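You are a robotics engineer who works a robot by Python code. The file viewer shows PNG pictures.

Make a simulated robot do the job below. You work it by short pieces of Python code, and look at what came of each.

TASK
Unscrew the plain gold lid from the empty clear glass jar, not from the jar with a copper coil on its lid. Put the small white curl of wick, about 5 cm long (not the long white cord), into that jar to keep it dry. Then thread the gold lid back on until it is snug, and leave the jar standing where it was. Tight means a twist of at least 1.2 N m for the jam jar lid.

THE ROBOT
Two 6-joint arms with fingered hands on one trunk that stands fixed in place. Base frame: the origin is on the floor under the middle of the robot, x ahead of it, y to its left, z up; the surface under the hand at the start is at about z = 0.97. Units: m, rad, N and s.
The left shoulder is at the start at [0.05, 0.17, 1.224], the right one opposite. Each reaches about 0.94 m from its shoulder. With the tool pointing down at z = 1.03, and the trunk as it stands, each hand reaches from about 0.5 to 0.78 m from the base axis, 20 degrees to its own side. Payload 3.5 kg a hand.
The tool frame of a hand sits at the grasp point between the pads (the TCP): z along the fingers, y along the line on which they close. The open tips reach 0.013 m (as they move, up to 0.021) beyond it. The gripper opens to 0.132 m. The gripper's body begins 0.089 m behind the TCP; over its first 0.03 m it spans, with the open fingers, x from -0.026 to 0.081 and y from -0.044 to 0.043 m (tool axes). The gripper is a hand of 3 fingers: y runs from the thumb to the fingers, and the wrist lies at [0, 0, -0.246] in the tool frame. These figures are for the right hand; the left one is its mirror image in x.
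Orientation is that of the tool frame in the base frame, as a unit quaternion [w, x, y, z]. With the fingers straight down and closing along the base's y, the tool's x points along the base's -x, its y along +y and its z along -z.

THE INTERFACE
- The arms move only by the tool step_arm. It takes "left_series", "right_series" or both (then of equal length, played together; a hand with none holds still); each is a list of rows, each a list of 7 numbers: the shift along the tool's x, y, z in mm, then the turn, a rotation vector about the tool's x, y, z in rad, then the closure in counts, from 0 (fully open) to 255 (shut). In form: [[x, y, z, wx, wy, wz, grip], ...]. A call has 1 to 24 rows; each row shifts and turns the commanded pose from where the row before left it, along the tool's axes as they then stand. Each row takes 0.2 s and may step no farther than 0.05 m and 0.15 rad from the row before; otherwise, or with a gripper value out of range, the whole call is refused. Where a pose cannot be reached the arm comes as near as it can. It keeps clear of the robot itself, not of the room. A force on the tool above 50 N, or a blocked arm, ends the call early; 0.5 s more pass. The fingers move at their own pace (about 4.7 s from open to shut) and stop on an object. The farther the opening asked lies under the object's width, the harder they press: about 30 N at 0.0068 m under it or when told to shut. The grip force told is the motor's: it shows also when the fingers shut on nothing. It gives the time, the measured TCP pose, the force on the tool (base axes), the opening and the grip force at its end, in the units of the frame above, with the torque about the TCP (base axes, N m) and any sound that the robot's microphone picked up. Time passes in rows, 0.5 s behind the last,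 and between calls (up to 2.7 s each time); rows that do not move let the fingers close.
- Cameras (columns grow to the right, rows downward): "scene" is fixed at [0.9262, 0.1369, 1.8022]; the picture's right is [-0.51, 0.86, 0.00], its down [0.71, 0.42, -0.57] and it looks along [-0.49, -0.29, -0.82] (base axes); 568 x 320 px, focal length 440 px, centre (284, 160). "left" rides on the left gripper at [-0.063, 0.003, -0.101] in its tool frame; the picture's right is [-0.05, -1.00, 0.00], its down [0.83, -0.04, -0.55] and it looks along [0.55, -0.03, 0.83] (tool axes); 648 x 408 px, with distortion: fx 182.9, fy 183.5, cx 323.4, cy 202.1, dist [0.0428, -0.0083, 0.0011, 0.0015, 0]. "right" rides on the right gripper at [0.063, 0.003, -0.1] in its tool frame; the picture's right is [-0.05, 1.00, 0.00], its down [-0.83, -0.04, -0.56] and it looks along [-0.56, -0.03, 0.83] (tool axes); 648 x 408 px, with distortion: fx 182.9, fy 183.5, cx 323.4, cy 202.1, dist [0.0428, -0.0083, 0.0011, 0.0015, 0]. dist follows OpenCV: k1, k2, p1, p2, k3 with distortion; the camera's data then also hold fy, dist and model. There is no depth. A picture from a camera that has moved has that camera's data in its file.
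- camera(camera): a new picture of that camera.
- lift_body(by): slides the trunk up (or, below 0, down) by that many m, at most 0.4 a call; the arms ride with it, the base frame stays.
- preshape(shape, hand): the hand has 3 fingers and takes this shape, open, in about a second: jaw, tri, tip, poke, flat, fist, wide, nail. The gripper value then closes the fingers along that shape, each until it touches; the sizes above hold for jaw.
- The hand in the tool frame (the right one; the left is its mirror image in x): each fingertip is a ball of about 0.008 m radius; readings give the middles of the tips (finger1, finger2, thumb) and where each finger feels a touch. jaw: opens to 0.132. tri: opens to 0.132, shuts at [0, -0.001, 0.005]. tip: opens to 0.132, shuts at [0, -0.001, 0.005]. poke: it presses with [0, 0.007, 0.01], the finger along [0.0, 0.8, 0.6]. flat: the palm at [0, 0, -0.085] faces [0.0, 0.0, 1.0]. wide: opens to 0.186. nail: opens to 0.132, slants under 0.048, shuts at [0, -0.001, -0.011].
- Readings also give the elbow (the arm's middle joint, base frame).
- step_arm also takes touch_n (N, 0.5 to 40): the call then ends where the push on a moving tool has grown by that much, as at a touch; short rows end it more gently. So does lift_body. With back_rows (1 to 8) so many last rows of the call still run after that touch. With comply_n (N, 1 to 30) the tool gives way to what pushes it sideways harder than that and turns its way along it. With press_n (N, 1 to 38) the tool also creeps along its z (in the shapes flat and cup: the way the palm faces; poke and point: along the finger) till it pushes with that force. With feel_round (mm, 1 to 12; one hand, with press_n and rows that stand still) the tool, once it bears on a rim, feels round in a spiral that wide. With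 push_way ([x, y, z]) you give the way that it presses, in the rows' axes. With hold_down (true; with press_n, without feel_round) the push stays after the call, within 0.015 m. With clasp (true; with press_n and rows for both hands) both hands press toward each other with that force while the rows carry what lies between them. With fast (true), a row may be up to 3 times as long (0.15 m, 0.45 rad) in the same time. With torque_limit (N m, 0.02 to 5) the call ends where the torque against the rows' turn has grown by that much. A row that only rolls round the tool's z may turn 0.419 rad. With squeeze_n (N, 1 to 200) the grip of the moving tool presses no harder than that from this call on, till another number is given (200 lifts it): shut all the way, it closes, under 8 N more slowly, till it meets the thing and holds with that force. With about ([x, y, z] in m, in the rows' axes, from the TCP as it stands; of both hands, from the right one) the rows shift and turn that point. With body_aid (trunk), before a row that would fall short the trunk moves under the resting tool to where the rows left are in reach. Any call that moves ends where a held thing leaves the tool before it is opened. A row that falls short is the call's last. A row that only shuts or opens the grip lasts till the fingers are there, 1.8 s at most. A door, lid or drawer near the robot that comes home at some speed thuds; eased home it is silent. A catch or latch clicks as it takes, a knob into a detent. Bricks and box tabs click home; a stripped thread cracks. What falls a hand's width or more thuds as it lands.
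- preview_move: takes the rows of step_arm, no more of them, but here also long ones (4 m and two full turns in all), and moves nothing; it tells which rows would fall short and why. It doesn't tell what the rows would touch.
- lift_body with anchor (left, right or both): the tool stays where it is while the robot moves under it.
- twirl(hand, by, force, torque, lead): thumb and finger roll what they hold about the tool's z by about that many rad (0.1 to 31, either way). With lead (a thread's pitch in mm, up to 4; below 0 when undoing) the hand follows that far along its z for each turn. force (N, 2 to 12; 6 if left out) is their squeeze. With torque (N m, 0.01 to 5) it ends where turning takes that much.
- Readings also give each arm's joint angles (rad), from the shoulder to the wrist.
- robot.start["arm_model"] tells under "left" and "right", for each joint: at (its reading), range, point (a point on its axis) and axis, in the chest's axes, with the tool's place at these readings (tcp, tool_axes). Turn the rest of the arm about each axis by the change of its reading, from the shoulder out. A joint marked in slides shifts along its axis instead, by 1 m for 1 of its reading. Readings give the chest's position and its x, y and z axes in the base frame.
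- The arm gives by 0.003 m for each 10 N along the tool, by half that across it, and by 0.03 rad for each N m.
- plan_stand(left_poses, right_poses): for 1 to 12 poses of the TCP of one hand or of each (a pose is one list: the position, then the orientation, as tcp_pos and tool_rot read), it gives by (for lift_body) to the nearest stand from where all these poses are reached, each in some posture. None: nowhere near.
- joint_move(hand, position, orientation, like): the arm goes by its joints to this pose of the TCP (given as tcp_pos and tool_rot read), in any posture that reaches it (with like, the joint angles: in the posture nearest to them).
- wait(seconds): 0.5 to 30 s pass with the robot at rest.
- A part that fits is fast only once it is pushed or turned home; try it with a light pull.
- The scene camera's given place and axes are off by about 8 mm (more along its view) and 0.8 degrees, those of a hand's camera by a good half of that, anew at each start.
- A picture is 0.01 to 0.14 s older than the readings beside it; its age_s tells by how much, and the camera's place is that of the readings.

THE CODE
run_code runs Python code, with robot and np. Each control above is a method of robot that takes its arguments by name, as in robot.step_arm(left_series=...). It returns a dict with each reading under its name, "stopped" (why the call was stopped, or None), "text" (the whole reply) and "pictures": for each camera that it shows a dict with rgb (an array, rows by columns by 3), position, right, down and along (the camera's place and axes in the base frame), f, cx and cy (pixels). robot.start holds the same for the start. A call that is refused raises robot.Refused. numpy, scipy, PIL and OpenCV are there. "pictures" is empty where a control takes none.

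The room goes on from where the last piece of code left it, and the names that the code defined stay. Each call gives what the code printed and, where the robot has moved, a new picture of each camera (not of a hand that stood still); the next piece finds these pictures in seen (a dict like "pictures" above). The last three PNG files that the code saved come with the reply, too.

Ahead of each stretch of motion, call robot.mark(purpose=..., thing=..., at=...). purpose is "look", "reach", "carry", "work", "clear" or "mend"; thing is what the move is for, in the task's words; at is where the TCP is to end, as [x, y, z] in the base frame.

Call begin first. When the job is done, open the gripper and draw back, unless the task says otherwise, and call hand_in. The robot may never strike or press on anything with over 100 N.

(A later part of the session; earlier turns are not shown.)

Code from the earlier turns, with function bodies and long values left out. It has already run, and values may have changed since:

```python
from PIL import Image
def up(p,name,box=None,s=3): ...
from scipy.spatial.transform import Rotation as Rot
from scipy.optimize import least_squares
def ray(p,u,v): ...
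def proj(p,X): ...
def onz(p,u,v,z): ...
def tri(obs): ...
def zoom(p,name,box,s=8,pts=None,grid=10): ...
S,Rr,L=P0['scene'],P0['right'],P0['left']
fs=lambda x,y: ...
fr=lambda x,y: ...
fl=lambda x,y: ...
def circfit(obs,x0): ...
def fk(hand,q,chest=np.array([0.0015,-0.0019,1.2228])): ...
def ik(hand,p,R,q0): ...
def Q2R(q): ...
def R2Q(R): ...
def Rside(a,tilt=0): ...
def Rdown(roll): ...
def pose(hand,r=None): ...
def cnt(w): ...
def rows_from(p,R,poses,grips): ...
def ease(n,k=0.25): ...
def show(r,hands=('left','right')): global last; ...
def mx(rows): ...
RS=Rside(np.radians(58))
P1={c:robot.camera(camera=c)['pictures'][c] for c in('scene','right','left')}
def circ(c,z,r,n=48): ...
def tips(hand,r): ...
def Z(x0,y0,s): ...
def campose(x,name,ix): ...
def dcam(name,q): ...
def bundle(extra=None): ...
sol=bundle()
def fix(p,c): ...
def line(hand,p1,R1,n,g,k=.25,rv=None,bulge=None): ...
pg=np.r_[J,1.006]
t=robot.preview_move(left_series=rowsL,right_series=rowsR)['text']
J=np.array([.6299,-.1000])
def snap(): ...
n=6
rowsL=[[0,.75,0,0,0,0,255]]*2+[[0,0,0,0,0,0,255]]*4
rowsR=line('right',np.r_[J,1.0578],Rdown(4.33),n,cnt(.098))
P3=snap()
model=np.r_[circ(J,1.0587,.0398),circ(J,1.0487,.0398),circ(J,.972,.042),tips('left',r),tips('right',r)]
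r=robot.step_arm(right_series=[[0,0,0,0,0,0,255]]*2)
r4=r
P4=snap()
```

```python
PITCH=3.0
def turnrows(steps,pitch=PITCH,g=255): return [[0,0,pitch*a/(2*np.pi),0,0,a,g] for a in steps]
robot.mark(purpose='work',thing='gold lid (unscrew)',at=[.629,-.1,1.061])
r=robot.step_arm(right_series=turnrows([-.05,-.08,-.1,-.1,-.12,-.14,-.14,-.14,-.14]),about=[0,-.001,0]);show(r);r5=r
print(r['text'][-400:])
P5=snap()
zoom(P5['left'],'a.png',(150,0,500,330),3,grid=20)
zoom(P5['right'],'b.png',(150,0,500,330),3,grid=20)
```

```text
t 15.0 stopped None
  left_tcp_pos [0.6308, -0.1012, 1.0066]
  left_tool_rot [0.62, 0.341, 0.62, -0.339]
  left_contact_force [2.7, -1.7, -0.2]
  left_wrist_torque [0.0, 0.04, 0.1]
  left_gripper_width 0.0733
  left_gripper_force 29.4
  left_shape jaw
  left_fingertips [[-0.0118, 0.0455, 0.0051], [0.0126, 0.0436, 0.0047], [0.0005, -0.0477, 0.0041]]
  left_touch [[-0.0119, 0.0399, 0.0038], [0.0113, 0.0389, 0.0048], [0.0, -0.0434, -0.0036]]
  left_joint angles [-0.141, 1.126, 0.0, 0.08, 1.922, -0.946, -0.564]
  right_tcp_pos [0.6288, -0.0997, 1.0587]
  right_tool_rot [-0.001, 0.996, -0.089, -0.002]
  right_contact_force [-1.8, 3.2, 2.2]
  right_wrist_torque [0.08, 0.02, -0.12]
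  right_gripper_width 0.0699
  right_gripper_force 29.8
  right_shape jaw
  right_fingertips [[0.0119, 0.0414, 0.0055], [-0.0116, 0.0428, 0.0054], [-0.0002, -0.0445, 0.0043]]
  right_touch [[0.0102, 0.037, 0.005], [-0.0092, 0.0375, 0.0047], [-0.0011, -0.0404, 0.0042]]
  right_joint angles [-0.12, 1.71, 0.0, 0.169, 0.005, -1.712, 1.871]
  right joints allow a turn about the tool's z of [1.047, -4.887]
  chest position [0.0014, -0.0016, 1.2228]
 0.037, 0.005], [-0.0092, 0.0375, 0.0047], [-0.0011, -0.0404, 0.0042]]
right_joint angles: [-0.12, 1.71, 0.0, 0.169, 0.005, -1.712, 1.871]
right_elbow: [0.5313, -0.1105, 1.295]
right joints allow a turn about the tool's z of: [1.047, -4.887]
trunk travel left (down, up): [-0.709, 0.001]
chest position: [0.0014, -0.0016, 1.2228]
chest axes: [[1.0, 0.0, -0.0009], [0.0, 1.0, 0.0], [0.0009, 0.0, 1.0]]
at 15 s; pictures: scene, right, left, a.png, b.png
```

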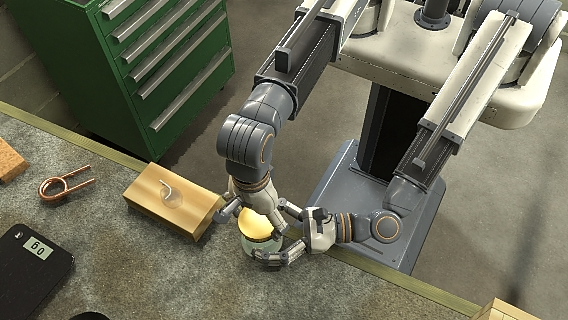

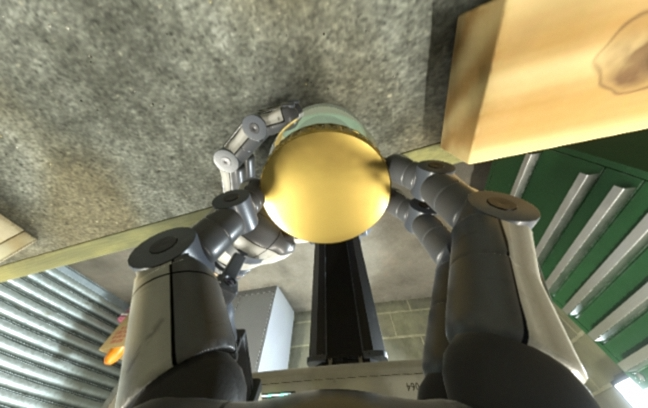

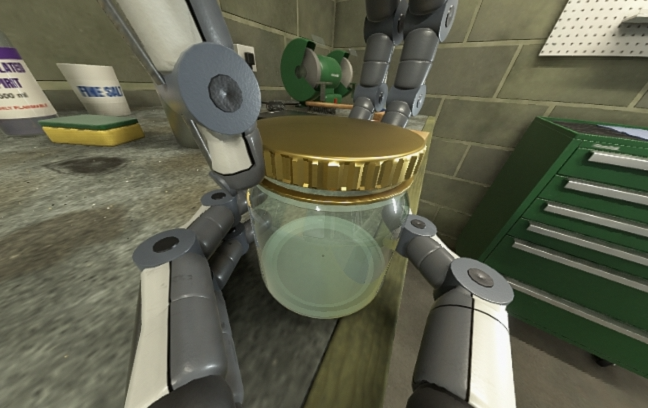

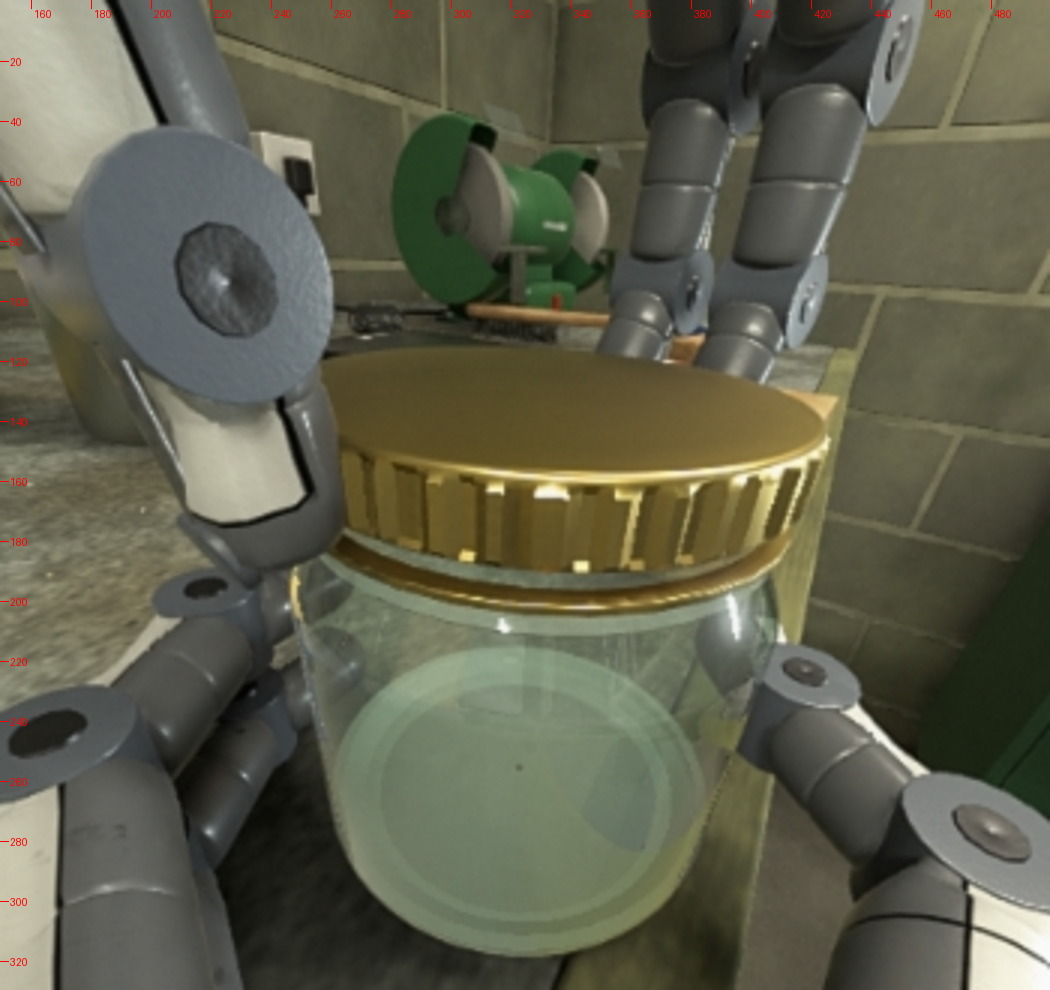

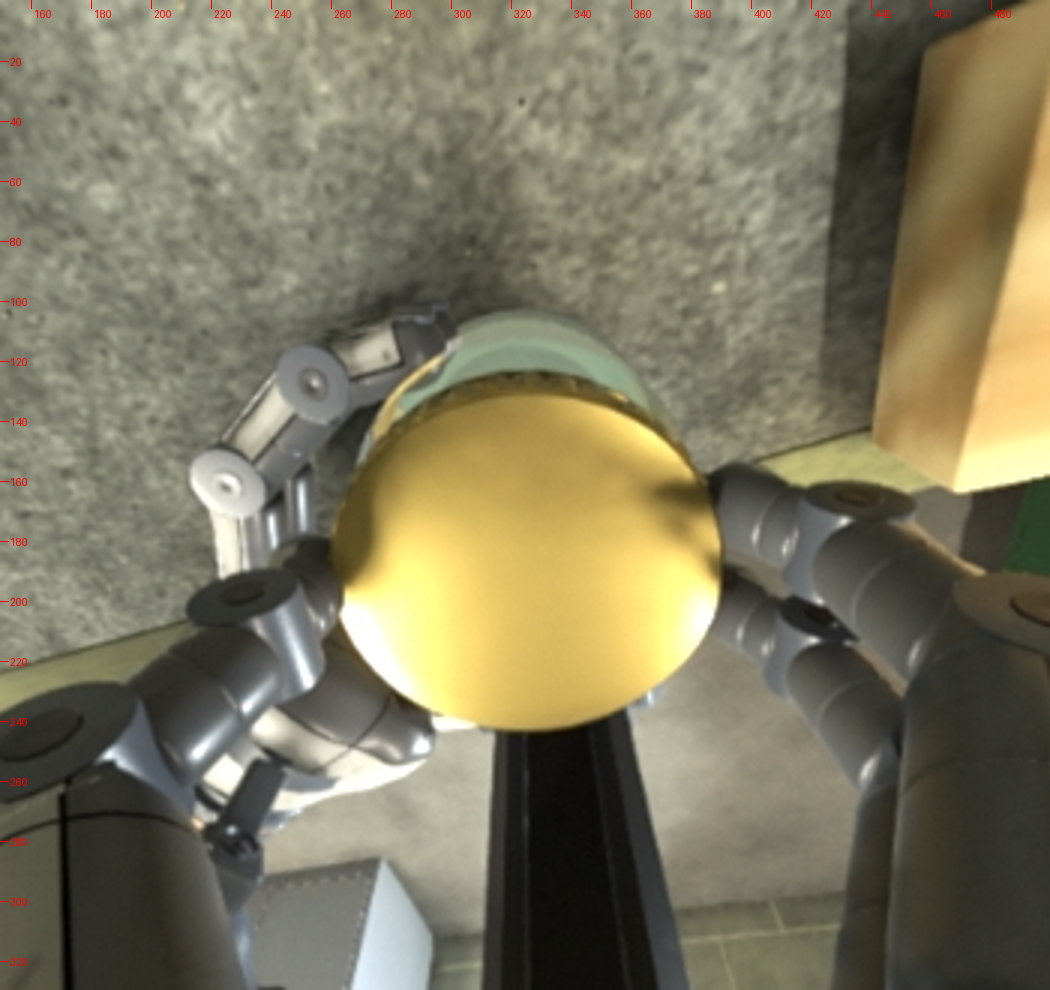

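```python
def lid_in_tool(p,r,qs,rad=0.0393):
    pf=fix(p,'right');t,R=pose('right',r)
    def res(x):
        out=[]
        for q in qs:
            o,d=ray(pf,*q);o=R.T@(o-t);d=R.T@d;X=o+d*(x[2]-o[2])/d[2];out.append(np.hypot(X[0]-x[0],X[1]-x[1])-rad)
        return out
    s=least_squares(res,[0,0,0.]);return s.x,np.std(s.fun)
zz=Z(150,0,3)
print(lid_in_tool(P4['right'],r4,[zz(*q) for q in[(530,380),(333,548),(725,548),(530,724),(390,432),(670,432),(390,675),(675,672)]]))
c5,_=lid_in_tool(P5['right'],r5,[zz(*q) for q in[(530,392),(333,556),(722,556),(530,731),(390,443),(668,443),(390,683),(672,680)]]);print(c5,_)
ab=[-.0015,-.0013,0]
try:
    r=robot.step_arm(right_series=turnrows([-.15,-.25]+[-.3]*6+[-.2]),about=ab)
except robot.Refused as e:
    print('refused',e);r=robot.step_arm(right_series=turnrows([-.141]*17),about=ab)
show(r);r6=r
P6=snap()
zoom(P6['left'],'a.png',(150,0,500,330),3,grid=20)
zoom(P6['right'],'b.png',(150,0,500,330),3,grid=20)
```

```text
(array([-0.0006, -0.0021, -0.0018]), np.float64(0.00034455529026637633))
[-0.0021 -0.0011 -0.0023] 0.0003130343301346116
t 17.2 stopped None
  left_tcp_pos [0.6313, -0.1013, 1.0068]
  left_tool_rot [0.618, 0.343, 0.62, -0.342]
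  left_contact_force [3.1, -2.3, 0.7]
  left_wrist_torque [-0.03, 0.13, -0.02]
  left_gripper_width 0.0734
  left_gripper_force 30.3
  left_shape jaw
  left_fingertips [[-0.0118, 0.0455, 0.0051], [0.0126, 0.0436, 0.0047], [0.0001, -0.0477, 0.0034]]
  left_touch [[-0.0119, 0.0399, 0.0042], [0.0114, 0.0401, 0.0043], [-0.0007, -0.0434, -0.0046]]
  left_joint angles [-0.14, 1.127, 0.0, 0.082, 1.916, -0.949, -0.555]
  right_tcp_pos [0.6279, -0.0964, 1.0592]
  right_tool_rot [0.0, 0.442, 0.897, 0.0]
  right_contact_force [-3.8, 2.2, 0.3]
  right_wrist_torque [0.06, 0.0, -0.02]
  right_gripper_width 0.0698
  right_gripper_force 30.0
  right_shape jaw
  right_fingertips [[0.0117, 0.0415, 0.0051], [-0.0116, 0.0428, 0.0054], [0.0002, -0.0465, 0.0035]]
  right_touch [[0.0095, 0.0372, 0.0058], [-0.0105, 0.0375, 0.0048], [-0.0009, -0.0409, 0.0038]]
  right_joint angles [-0.127, 1.712, 0.0, 0.168, 0.0, -1.712, -0.529]
  right joints allow a turn about the tool's z of [3.491, -2.443]
  chest position [0.0012, -0.0017, 1.2228]
at 17 s; pictures: scene, right, left, a.png, b.png
```

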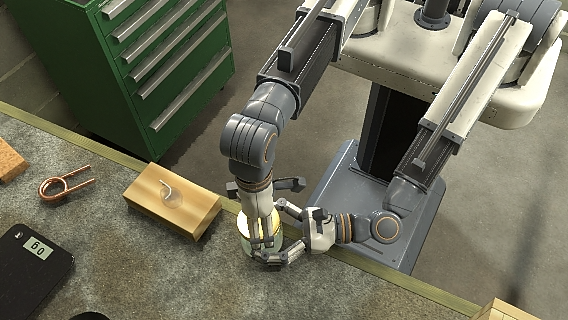

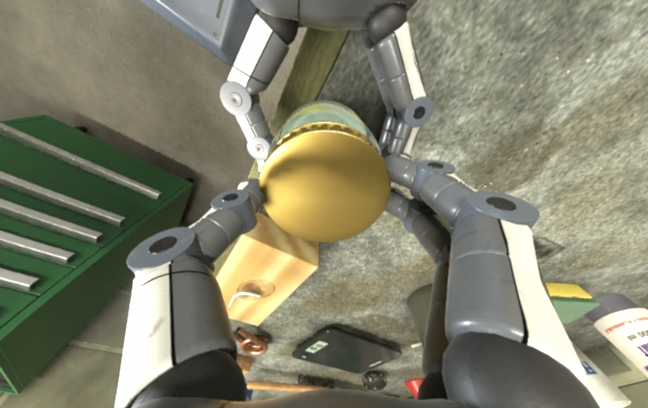

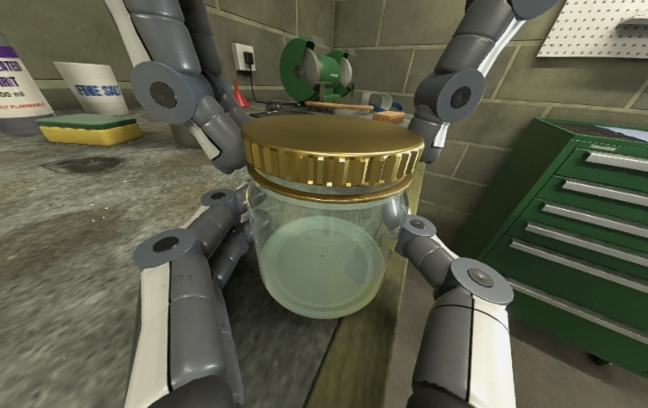

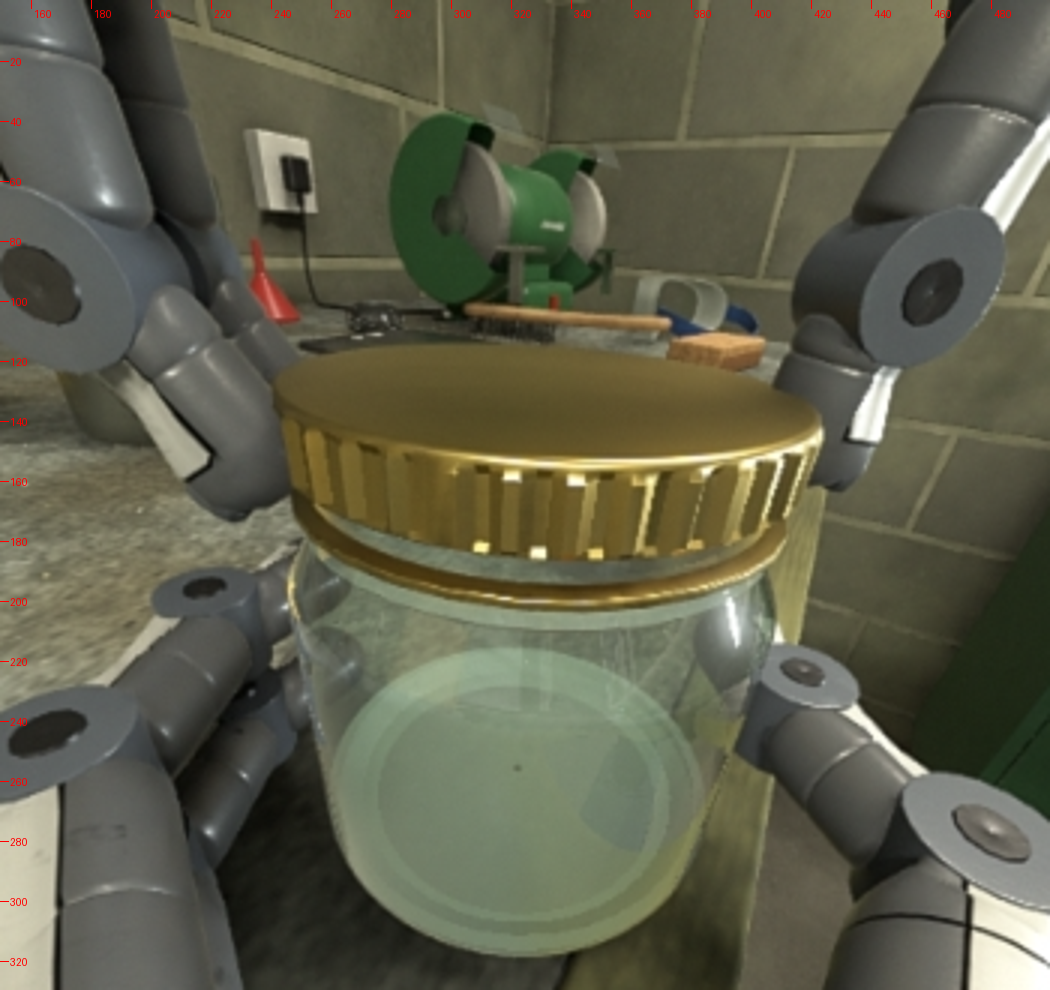

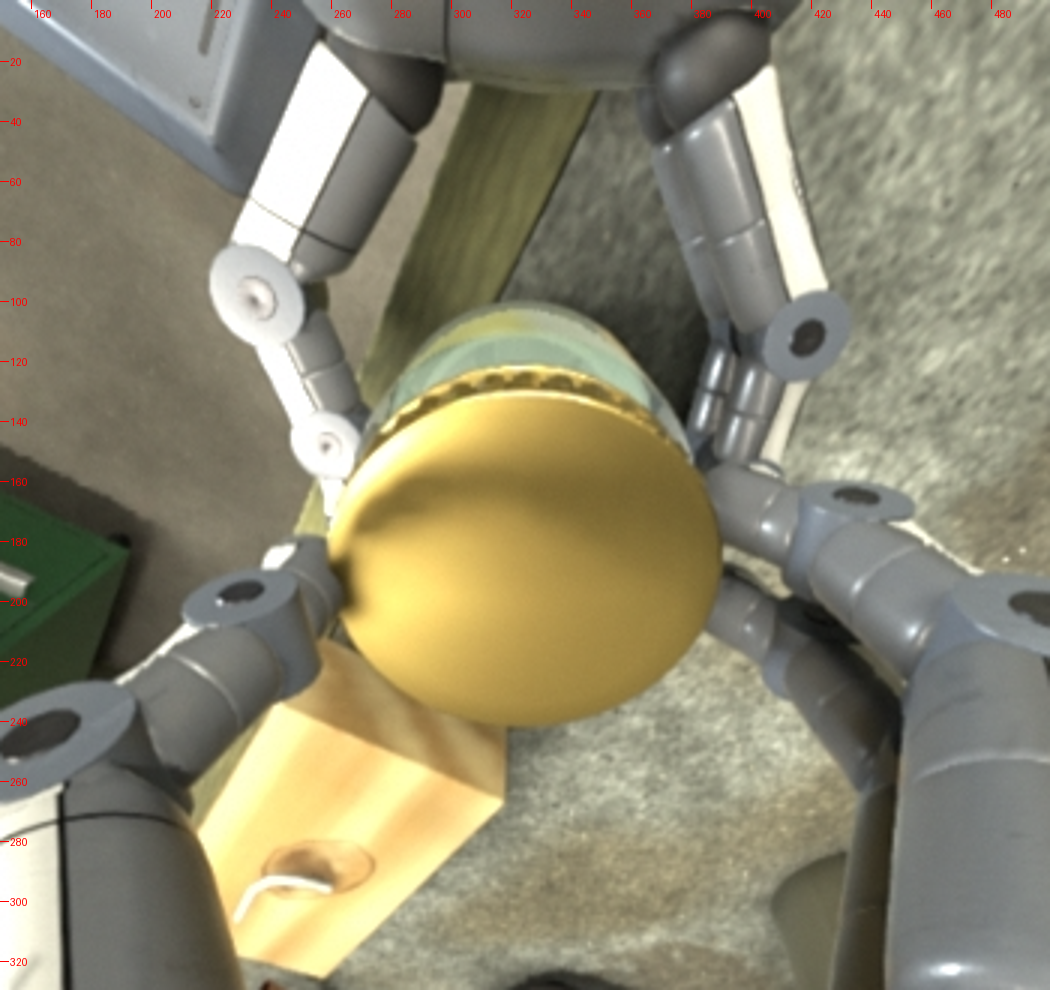

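```python
p,R=pose('right');d=R.T@np.array([-.8,.55,0])
rows=[[d[0],d[1],-.07,0,0,-.14,255]]+turnrows([-.25]+[-.3]*6+[-.16])
r=robot.step_arm(right_series=rows,about=ab);show(r);r7=r
P7=snap()
r=robot.step_arm(right_series=[[0,0,-2,0,0,0,255]]*3+[[0,0,-4,0,0,0,255]]*3,touch_n=5);show(r);r8=r
P8=snap()
zoom(P7['left'],'a.png',(150,0,500,330),3,grid=20)
zoom(P8['left'],'b.png',(150,0,500,330),3,grid=20)
```

```text
t 19.4 stopped None
  left_tcp_pos [0.6305, -0.1011, 1.0061]
  left_tool_rot [0.619, 0.344, 0.618, -0.341]
  left_contact_force [0.7, -0.7, 0.3]
  left_wrist_torque [0.0, 0.02, 0.03]
  left_gripper_width 0.073
  left_gripper_force 30.0
  left_shape jaw
  left_fingertips [[-0.0118, 0.0455, 0.0051], [0.0113, 0.0453, 0.0049], [0.0001, -0.0477, 0.0034]]
  left_touch [[-0.0117, 0.0405, 0.0041], [0.0114, 0.0394, 0.0044], [0.0003, -0.0432, -0.0033]]
  left_joint angles [-0.138, 1.126, 0.0, 0.082, 1.916, -0.951, -0.562]
  right_tcp_pos [0.6267, -0.0994, 1.0594]
  right_tool_rot [-0.001, -0.656, 0.754, -0.003]
  right_contact_force [-0.2, 0.6, -0.3]
  right_wrist_torque [0.0, 0.04, -0.01]
  right_gripper_width 0.0698
  right_gripper_force 30.0
  right_shape jaw
  right_fingertips [[0.0117, 0.0415, 0.0051], [-0.0116, 0.0428, 0.0054], [0.0002, -0.0465, 0.0035]]
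  right_touch [[0.011, 0.0373, 0.0056], [-0.0102, 0.0376, 0.0054], [-0.0017, -0.0403, 0.0041]]
  right_joint angles [-0.124, 1.714, 0.0, 0.166, -0.005, -1.714, -2.878]
  right joints allow a turn about the tool's z of [5.76, 0.0]
  chest position [0.0014, -0.0016, 1.2228]
t 20.9 stopped None
  left_tcp_pos [0.6304, -0.1008, 1.006]
  left_tool_rot [0.619, 0.344, 0.618, -0.34]
  left_contact_force [0.9, 0.1, -0.7]
  left_wrist_torque [-0.04, 0.02, -0.01]
  left_gripper_width 0.073
  left_gripper_force 30.1
  left_shape jaw
  left_fingertips [[-0.0118, 0.0455, 0.0051], [0.0113, 0.0453, 0.0049], [0.0001, -0.0477, 0.0034]]
  left_touch [[-0.0117, 0.0405, 0.0036], [0.011, 0.0403, 0.0041], [-0.0003, -0.0434, -0.0039]]
  left_joint angles [-0.136, 1.126, 0.0, 0.082, 1.916, -0.953, -0.562]
  right_tcp_pos [0.6274, -0.0989, 1.0767]
  right_tool_rot [-0.001, -0.654, 0.756, -0.002]
  right_contact_force [0.3, 0.5, -1.1]
  right_wrist_torque [-0.01, -0.01, -0.01]
  right_gripper_width 0.0687
  right_gripper_force 30.4
  right_shape jaw
  right_fingertips [[0.0117, 0.0398, 0.0047], [-0.0116, 0.0428, 0.0054], [0.0006, -0.0454, 0.0043]]
  right_touch [[0.0095, 0.0347, 0.0043], [-0.0115, 0.0382, 0.0048], [-0.001, -0.0399, 0.0042]]
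  right_joint angles [-0.124, 1.744, 0.0, 0.169, -0.005, -1.742, -2.875]
  right joints allow a turn about the tool's z of [5.76, 0.0]
  chest position [0.0014, -0.0017, 1.2228]
at 21 s; pictures: scene, right, left, a.png, b.png
```

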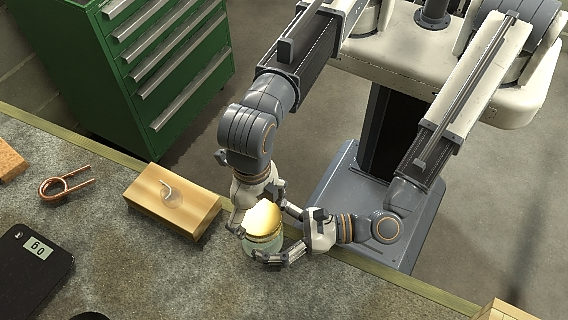

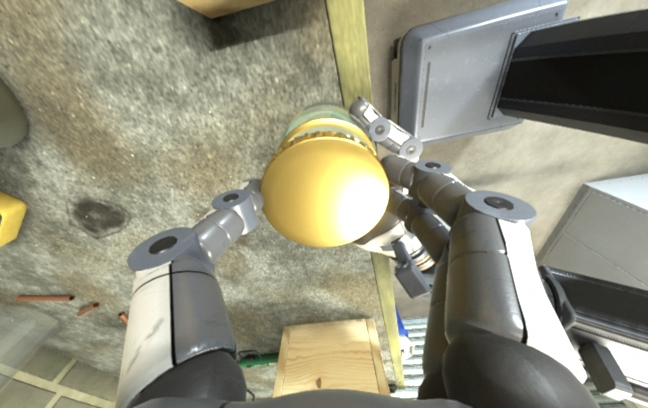

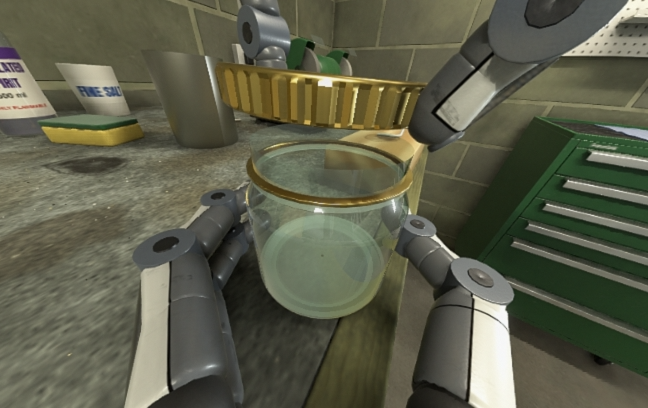

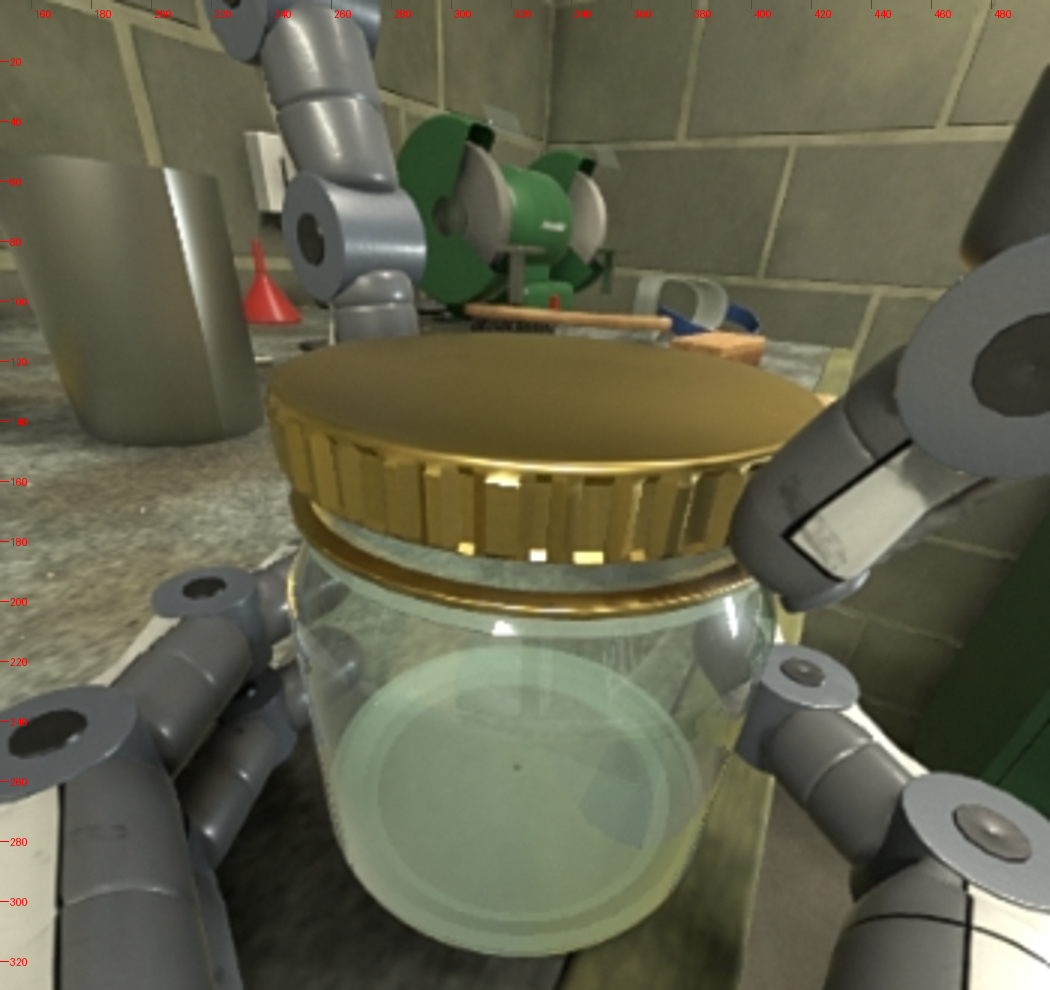

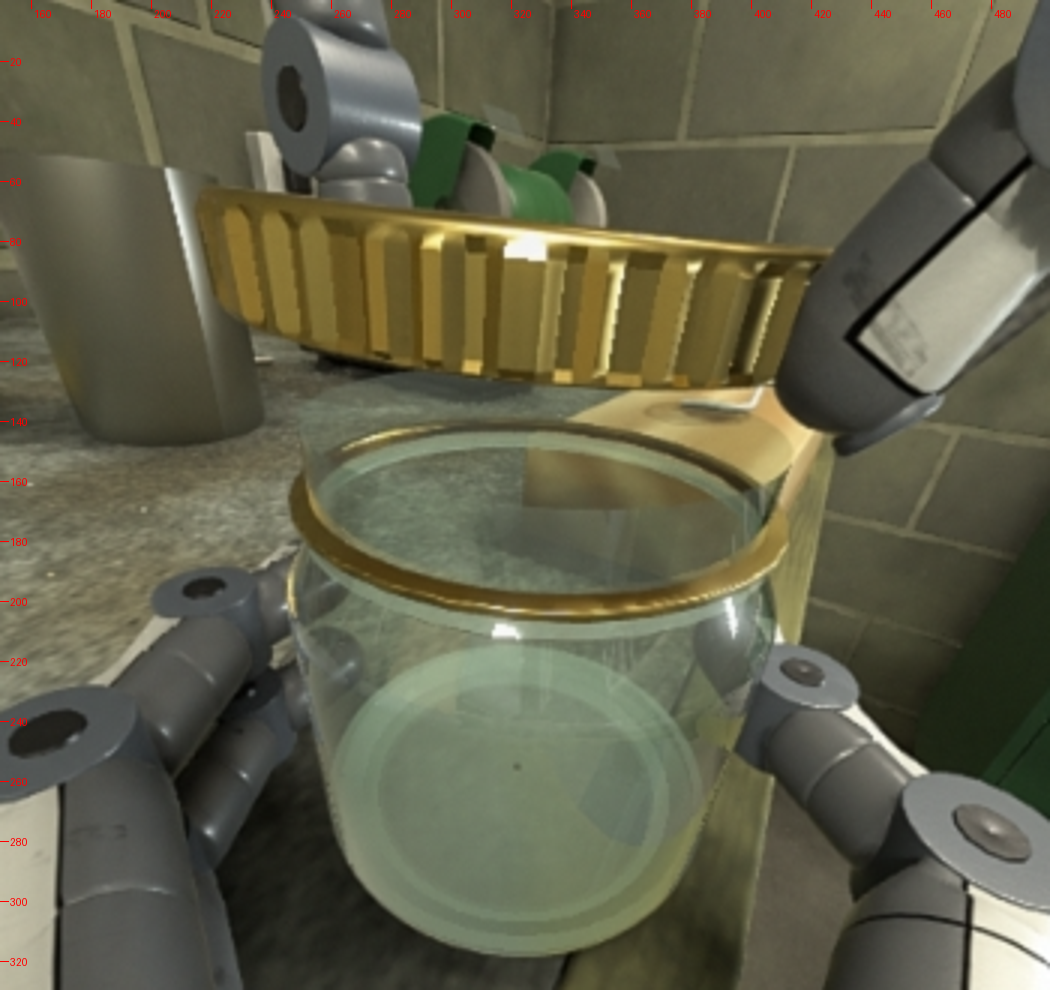

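```python
def bez(ctrl,n,k=.25):
    ctrl=np.array(ctrl,float);from math import comb
    t=np.linspace(0,1,400);m=len(ctrl)-1
    X=sum(comb(m,i)*(t**i*(1-t)**(m-i))[:,None]*ctrl[i] for i in range(m+1))
    s=np.r_[0,np.cumsum(np.linalg.norm(np.diff(X,axis=0),axis=1))];s/=s[-1]
    e=ease(n,k);return np.stack([np.interp(e,s,X[:,i]) for i in range(3)],1)
def curve(hand,ctrl,R1,n,g,nrot=None,k=.25,skip=0):
    p,R=pose(hand);rv=Rot.from_matrix(R.T@R1).as_rotvec();nrot=nrot or n
    sr=np.r_[np.zeros(skip),ease(nrot,.2),np.ones(n-nrot-skip)]
    ps=[(x,R@Rot.from_rotvec(rv*s).as_matrix()) for x,s in zip(bez([p]+list(ctrl),n,k),sr)]
    return rows_from(p,R,ps,g),ps
def clear(ps,ptsT):
    out=[]
    for p,R in ps:
        X=ptsT@R.T+p
        dj=np.hypot(np.maximum(0,np.hypot(X[:,0]-.629,X[:,1]+.099)-.0425),np.maximum(0,X[:,2]-1.058)).min()
        db=np.linalg.norm(np.maximum(0,np.maximum([.601,-.391,.9]-X,X-[.697,-.21,1.012])),axis=1).min()
        out.append((round(dj*1000),round(db*1000)))
    return out
def handpts(y): return np.array([[x,s*(y+o),z] for x in(-.025,0,.025) for s in(-1,1) for o,z in[(0,.013),(.01,.005),(.02,-.02),(.02,-.05)]]+[[.081,0,-.089]])
p,R=pose('right')
LS=np.array([.740,-.150])
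rows,ps=curve('right',[p+[0.005,0,.035],np.r_[LS,1.12],np.r_[LS,1.09],np.r_[LS,0.993]],Rdown(0.05),17,255,nrot=13)
print(mx(rows),clear(ps,np.r_[handpts(.045),circ([-.004,-.001],.01,.04)]))
print(robot.preview_move(right_series=rows+[[0,0,12,0,0,0,255]])['text'])
Pn=snap()
ims=[Image.fromarray(P['right']['rgb']).crop((230,100,420,260)).resize((570,480),Image.BICUBIC) for P in(P7,P8,Pn)]
Image.fromarray(np.hstack([np.array(i) for i in ims])).save('a.png')
zoom(P6['right'],'b.png',(215,270,290,320),14)
zoom(P1['left'],'c.png',(350,112,410,152),16)
```

```text
(np.float64(17.110832401275985), np.float64(0.14112384807764516)) [(8, 94), (13, 95), (20, 94), (26, 93), (31, 91), (33, 88), (32, 84), (27, 78), (22, 69), (27, 56), (37, 41), (42, 28), (43, 18), (44, 17), (35, 17), (29, 15), (27, 15)]
every row is in reach
right fingertips at the last pose, as now bent (base frame): [[0.729, -0.109, 0.977], [0.753, -0.107, 0.977], [0.737, -0.195, 0.977]]
at 21 s; pictures: scene, a.png, b.png, c.png
```

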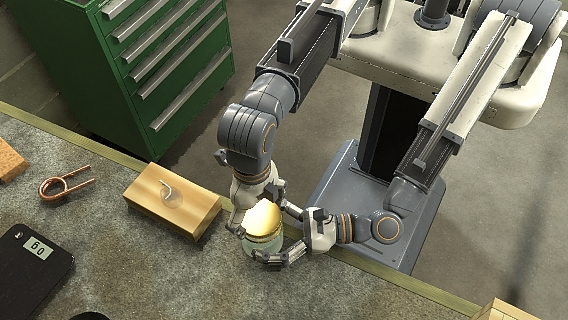

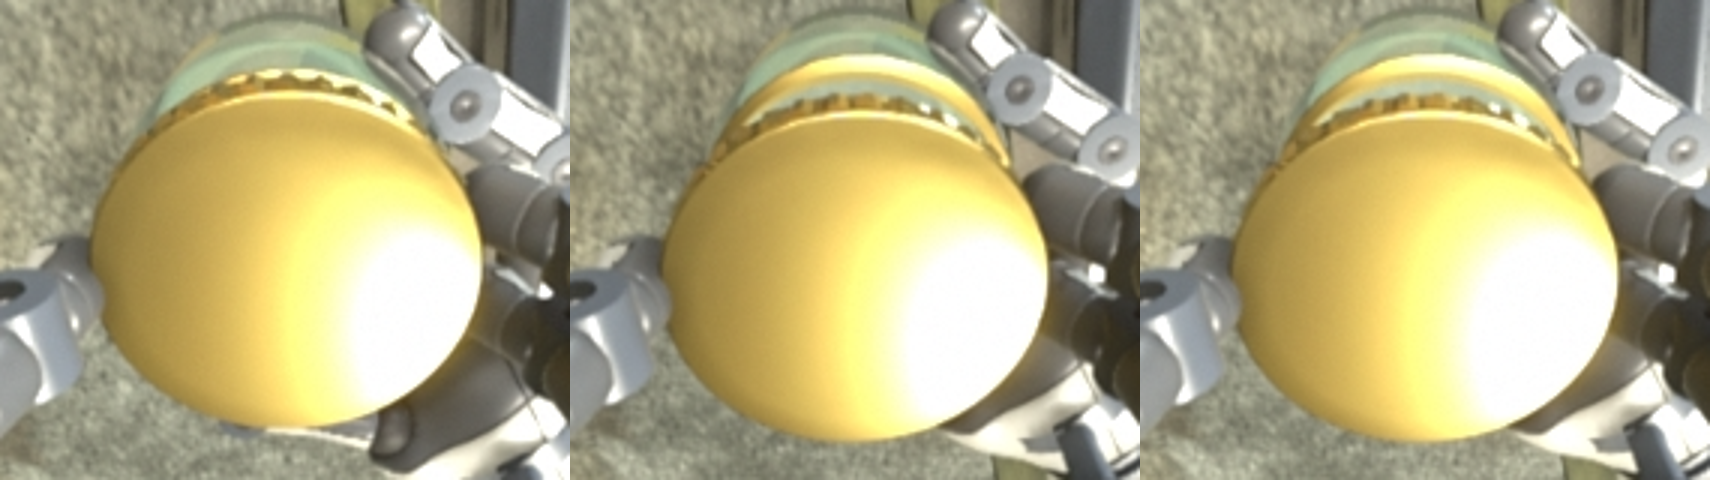

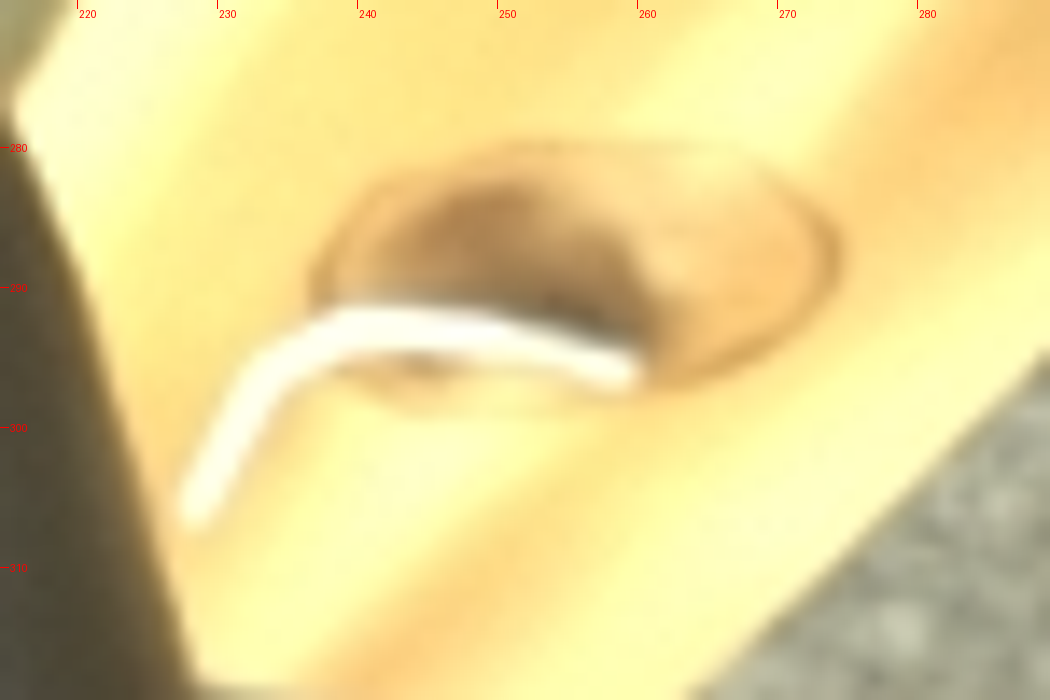

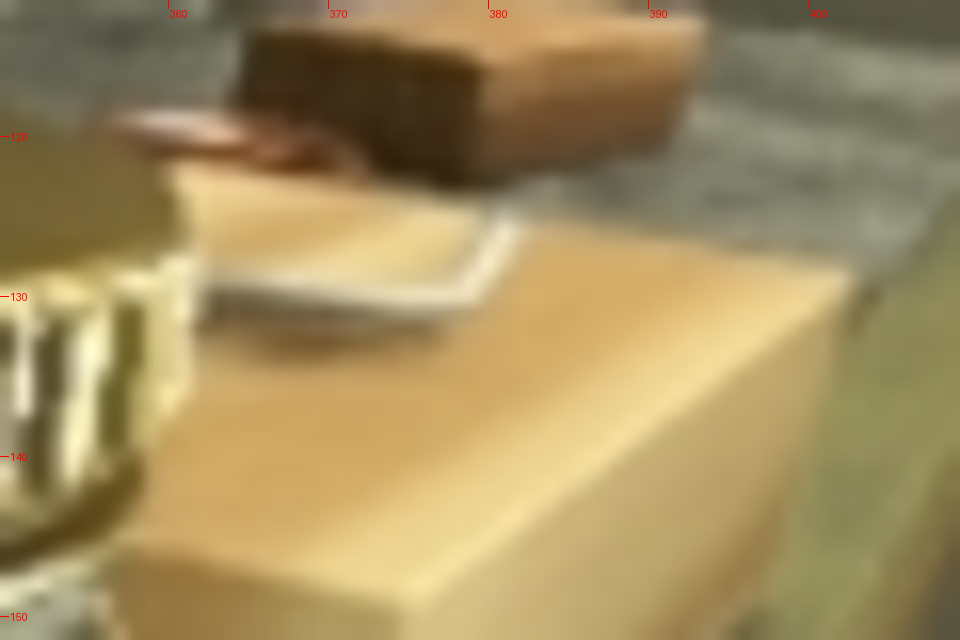

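```python
robot.mark(purpose='carry',thing='gold lid',at=[.74,-.15,.983])
r=robot.step_arm(right_series=rows);show(r,('right',))
r=robot.step_arm(right_series=[[0,0,2.5,0,0,0,255]]*2+[[0,0,1.2,0,0,0,255]]*7,touch_n=3);show(r,('right',));r9=r
P9=snap()
zoom(P9['left'],'a.png',(60,60,300,260),5,grid=20)
zoom(P9['right'],'b.png',(150,50,500,330),3,grid=20)
```

```text
t 24.7 stopped None
  right_tcp_pos [0.7403, -0.1488, 0.9937]
  right_tool_rot [0.001, 0.022, 1.0, 0.003]
  right_contact_force [0.7, -0.3, -0.4]
  right_wrist_torque [-0.02, -0.02, 0.0]
  right_gripper_width 0.0687
  right_gripper_force 29.5
  right_shape jaw
  right_fingertips [[0.0117, 0.0398, 0.0047], [-0.0116, 0.0428, 0.0054], [0.0006, -0.0454, 0.0043]]
  right_touch [[0.0096, 0.0354, 0.0061], [-0.0107, 0.0385, 0.0053], [-0.0008, -0.0396, 0.0042]]
  right_joint angles [-0.028, 1.595, 0.0, 0.269, 0.007, -1.592, -1.501]
  right joints allow a turn about the tool's z of [4.363, -1.396]
  chest position [0.0016, -0.0017, 1.2228]
t 26.7 stopped stopped in row 8 (right hand): the force on the tool changed by as much as was asked; the commanded pose now lies on the row's line, as far along as the tool got
  right_tcp_pos [0.7398, -0.1502, 0.9852]
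  right_tool_rot [0.002, 0.021, 1.0, 0.003]
  right_contact_force [0.7, 0.9, -0.5]
  right_wrist_torque [0.0, -0.01, -0.01]
  right_gripper_width 0.0687
  right_gripper_force 29.8
  right_shape jaw
  right_fingertips [[0.0117, 0.0398, 0.0047], [-0.0116, 0.0428, 0.0054], [0.0006, -0.0454, 0.0043]]
  right_touch [[0.0103, 0.0351, 0.0056], [-0.0106, 0.038, 0.0055], [-0.0016, -0.0402, 0.0031]]
  right_joint angles [-0.026, 1.583, 0.0, 0.267, 0.007, -1.58, -1.501]
  right joints allow a turn about the tool's z of [4.363, -1.396]
  chest position [0.0016, -0.0017, 1.2228]
  stopped in row 8 (right hand) the force on the tool changed by as much as was asked; the commanded pose now lies on the row's line, as far along as the tool got
at 27 s; pictures: scene, right, a.png, b.png
```

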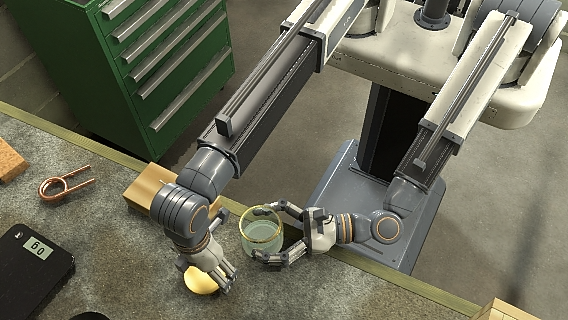

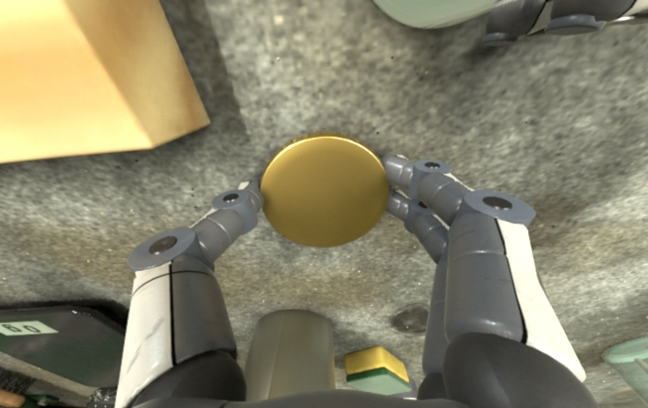

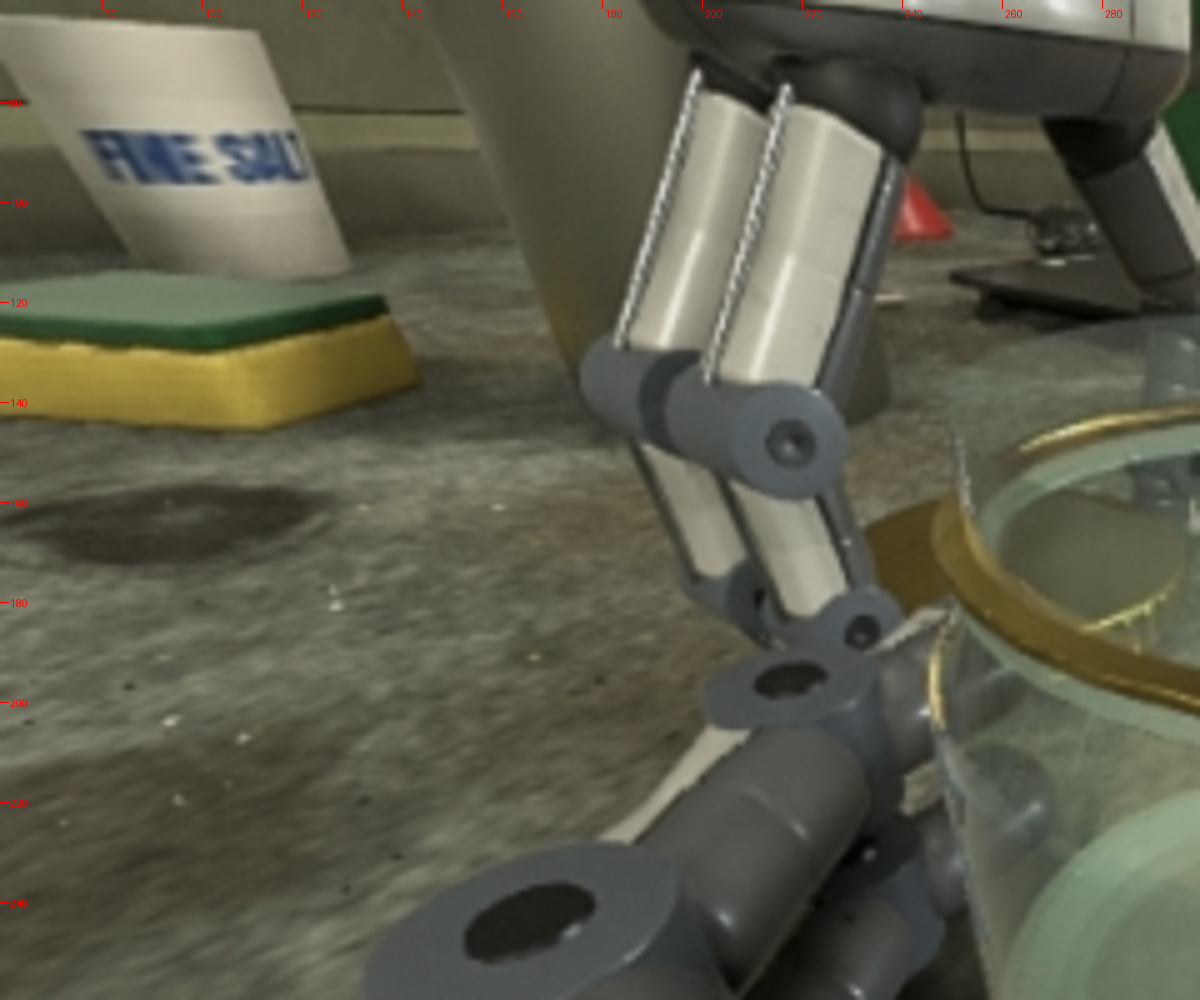

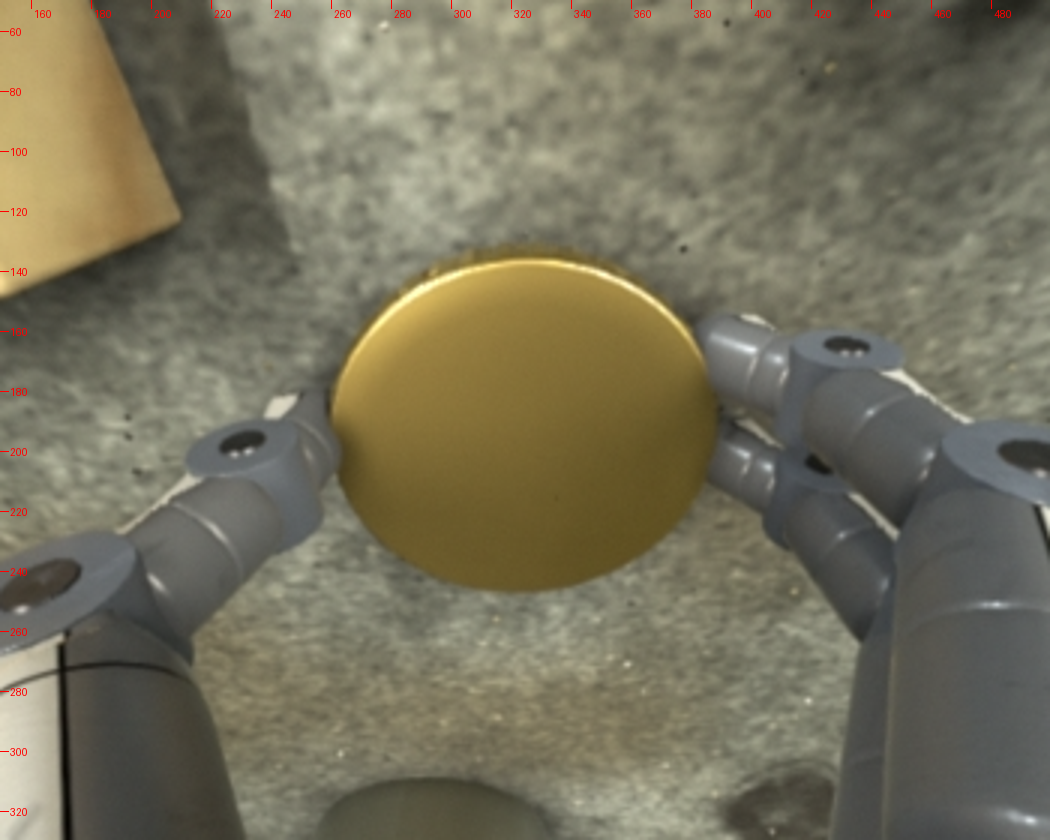

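```python
z6=Z(215,270,14);z1=Z(350,112,16)
FS,FR0,FL0,FL1,FR6=fix(S,'scene'),fix(Rr,'right'),fix(L,'left'),fix(P1['left'],'left'),fix(P6['right'],'right')
W={'A':[(FS,*fs(398,241)),(FR0,*fr(276,397)),(FL0,*fl(1645,490)),(FL1,*z1(508,222)),(FR6,*z6(197,510))],
'k1':[(FS,*fs(450,278)),(FR0,*fr(338,384)),(FL0,*fl(1530,480)),(FL1,*z1(468,297)),(FR6,*z6(265,370))],
'k2':[(FS,*fs(485,310)),(FR0,*fr(390,400)),(FL0,*fl(1480,455)),(FR6,*z6(345,328))],
'k3':[(FS,*fs(483,355)),(FR0,*fr(417,440)),(FL0,*fl(1505,400)),(FR6,*z6(490,335))],
'B':[(FS,*fs(445,390)),(FR0,*fr(408,483)),(FL0,*fl(1568,325)),(FR6,*z6(625,372))]}
WP=[]
for k,o in W.items():
    X,e=tri(o);WP.append(X);print(k,X,e)
WP=np.array(WP);print(np.linalg.norm(np.diff(WP,axis=0),axis=1))
zoom(P9['left'],'a.png',(355,118,425,150),18,proj(fix(P9['left'],'left'),np.r_[WP,np.c_[WP[:,:2],np.full(5,1.012)],[sol['n-'],sol['f-'],sol['n+']]]))
```

```text
A [ 0.6343 -0.338   1.0217] [0.0003, 0.0004, 0.001, 0.0016, 0.0014]
k1 [ 0.6336 -0.3224  1.0158] [0.0012, 0.001, 0.0009, 0.0015, 0.0013]
k2 [ 0.6376 -0.3082  1.0174] [0.0009, 0.0008, 0.0014, 0.0017]
k3 [ 0.6487 -0.3006  1.0184] [0.0014, 0.0007, 0.001, 0.0013]
B [ 0.6619 -0.3025  1.017 ] [0.0003, 0.0002, 0.001, 0.001]
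[0.0167 0.0148 0.0135 0.0135]
at 27 s; pictures: a.png
```

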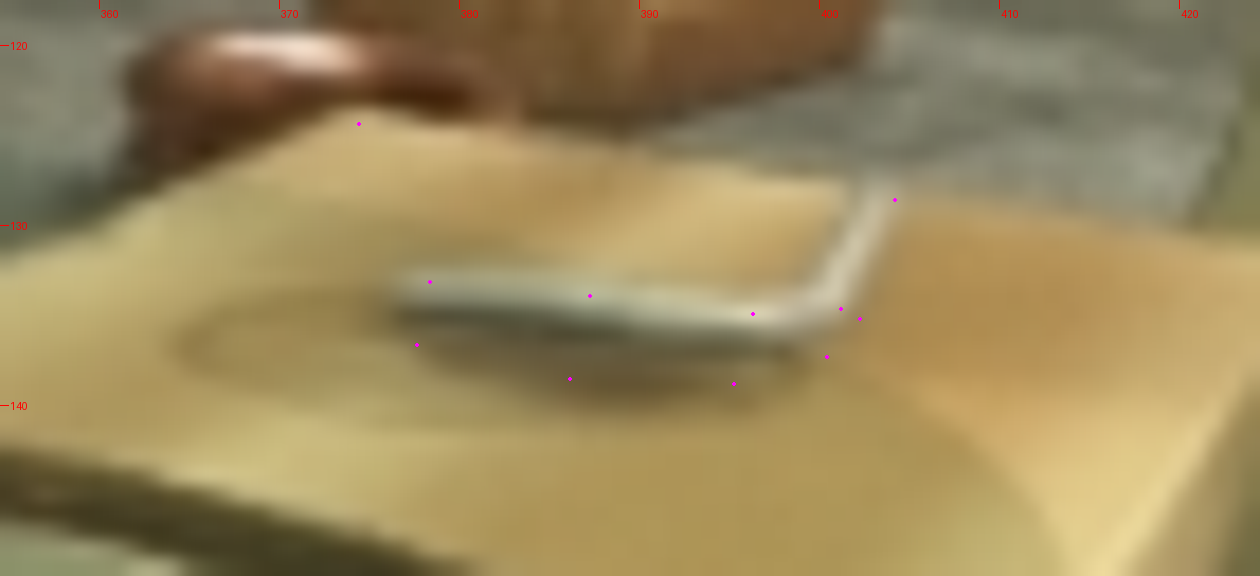

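```python
robot.mark(purpose='clear',thing='gold lid',at=[.725,-.175,1.06])
p,R=pose('right')
rows,ps=curve('right',[p+[0,0,.05],[.725,-.175,1.06]],Rdown(-.15),7,cnt(.10),skip=2,nrot=5)
print(mx(rows),clear(ps,handpts(.058)))
r=robot.step_arm(right_series=[[0,0,0,0,0,0,cnt(.092)]]+rows);show(r,('right',));r10=r
P10=snap()
robot.mark(purpose='reach',thing='small white curl of wick',at=[.638,-.308,1.02])
r=robot.preshape(shape='nail',hand='right');show(r,('right',));r11=r
P11=snap()
```

```text
(np.float64(15.660181794954719), np.float64(0.048032181085193575)) [(25, 14), (37, 14), (42, 15), (37, 17), (29, 26), (22, 34), (20, 37)]
t 29.7 stopped None
  right_tcp_pos [0.7256, -0.1746, 1.0592]
  right_tool_rot [-0.004, -0.072, 0.997, -0.002]
  right_contact_force [0.0, 0.4, 0.0]
  right_wrist_torque [-0.01, 0.0, 0.01]
  right_gripper_width 0.0985
  right_gripper_force 0.1
  right_shape jaw
  right_fingertips [[0.0124, 0.0582, 0.0051], [-0.0121, 0.0579, 0.0047], [-0.0003, -0.0595, 0.0039]]
  right_joint angles [0.005, 1.693, 0.0, 0.26, -0.005, -1.7, -1.721]
  right joints allow a turn about the tool's z of [4.712, -1.222]
  chest position [0.0016, -0.0017, 1.2228]
t 30.6 stopped None
  right_tcp_pos [0.7257, -0.1744, 1.0587]
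  right_tool_rot [-0.004, -0.072, 0.997, -0.002]
  right_contact_force [0.3, -0.5, 0.2]
  right_wrist_torque [0.0, 0.03, 0.02]
  right_gripper_width 0.1316
  right_gripper_force 0.0
  right_shape nail
  right_fingertips [[0.012, 0.0739, 0.0055], [-0.0119, 0.0741, 0.0058], [0.0001, -0.0747, 0.0037]]
  right_joint angles [0.003, 1.693, 0.0, 0.26, -0.005, -1.7, -1.721]
  chest position [0.0016, -0.0017, 1.2228]
at 31 s; pictures: scene, right, left
```

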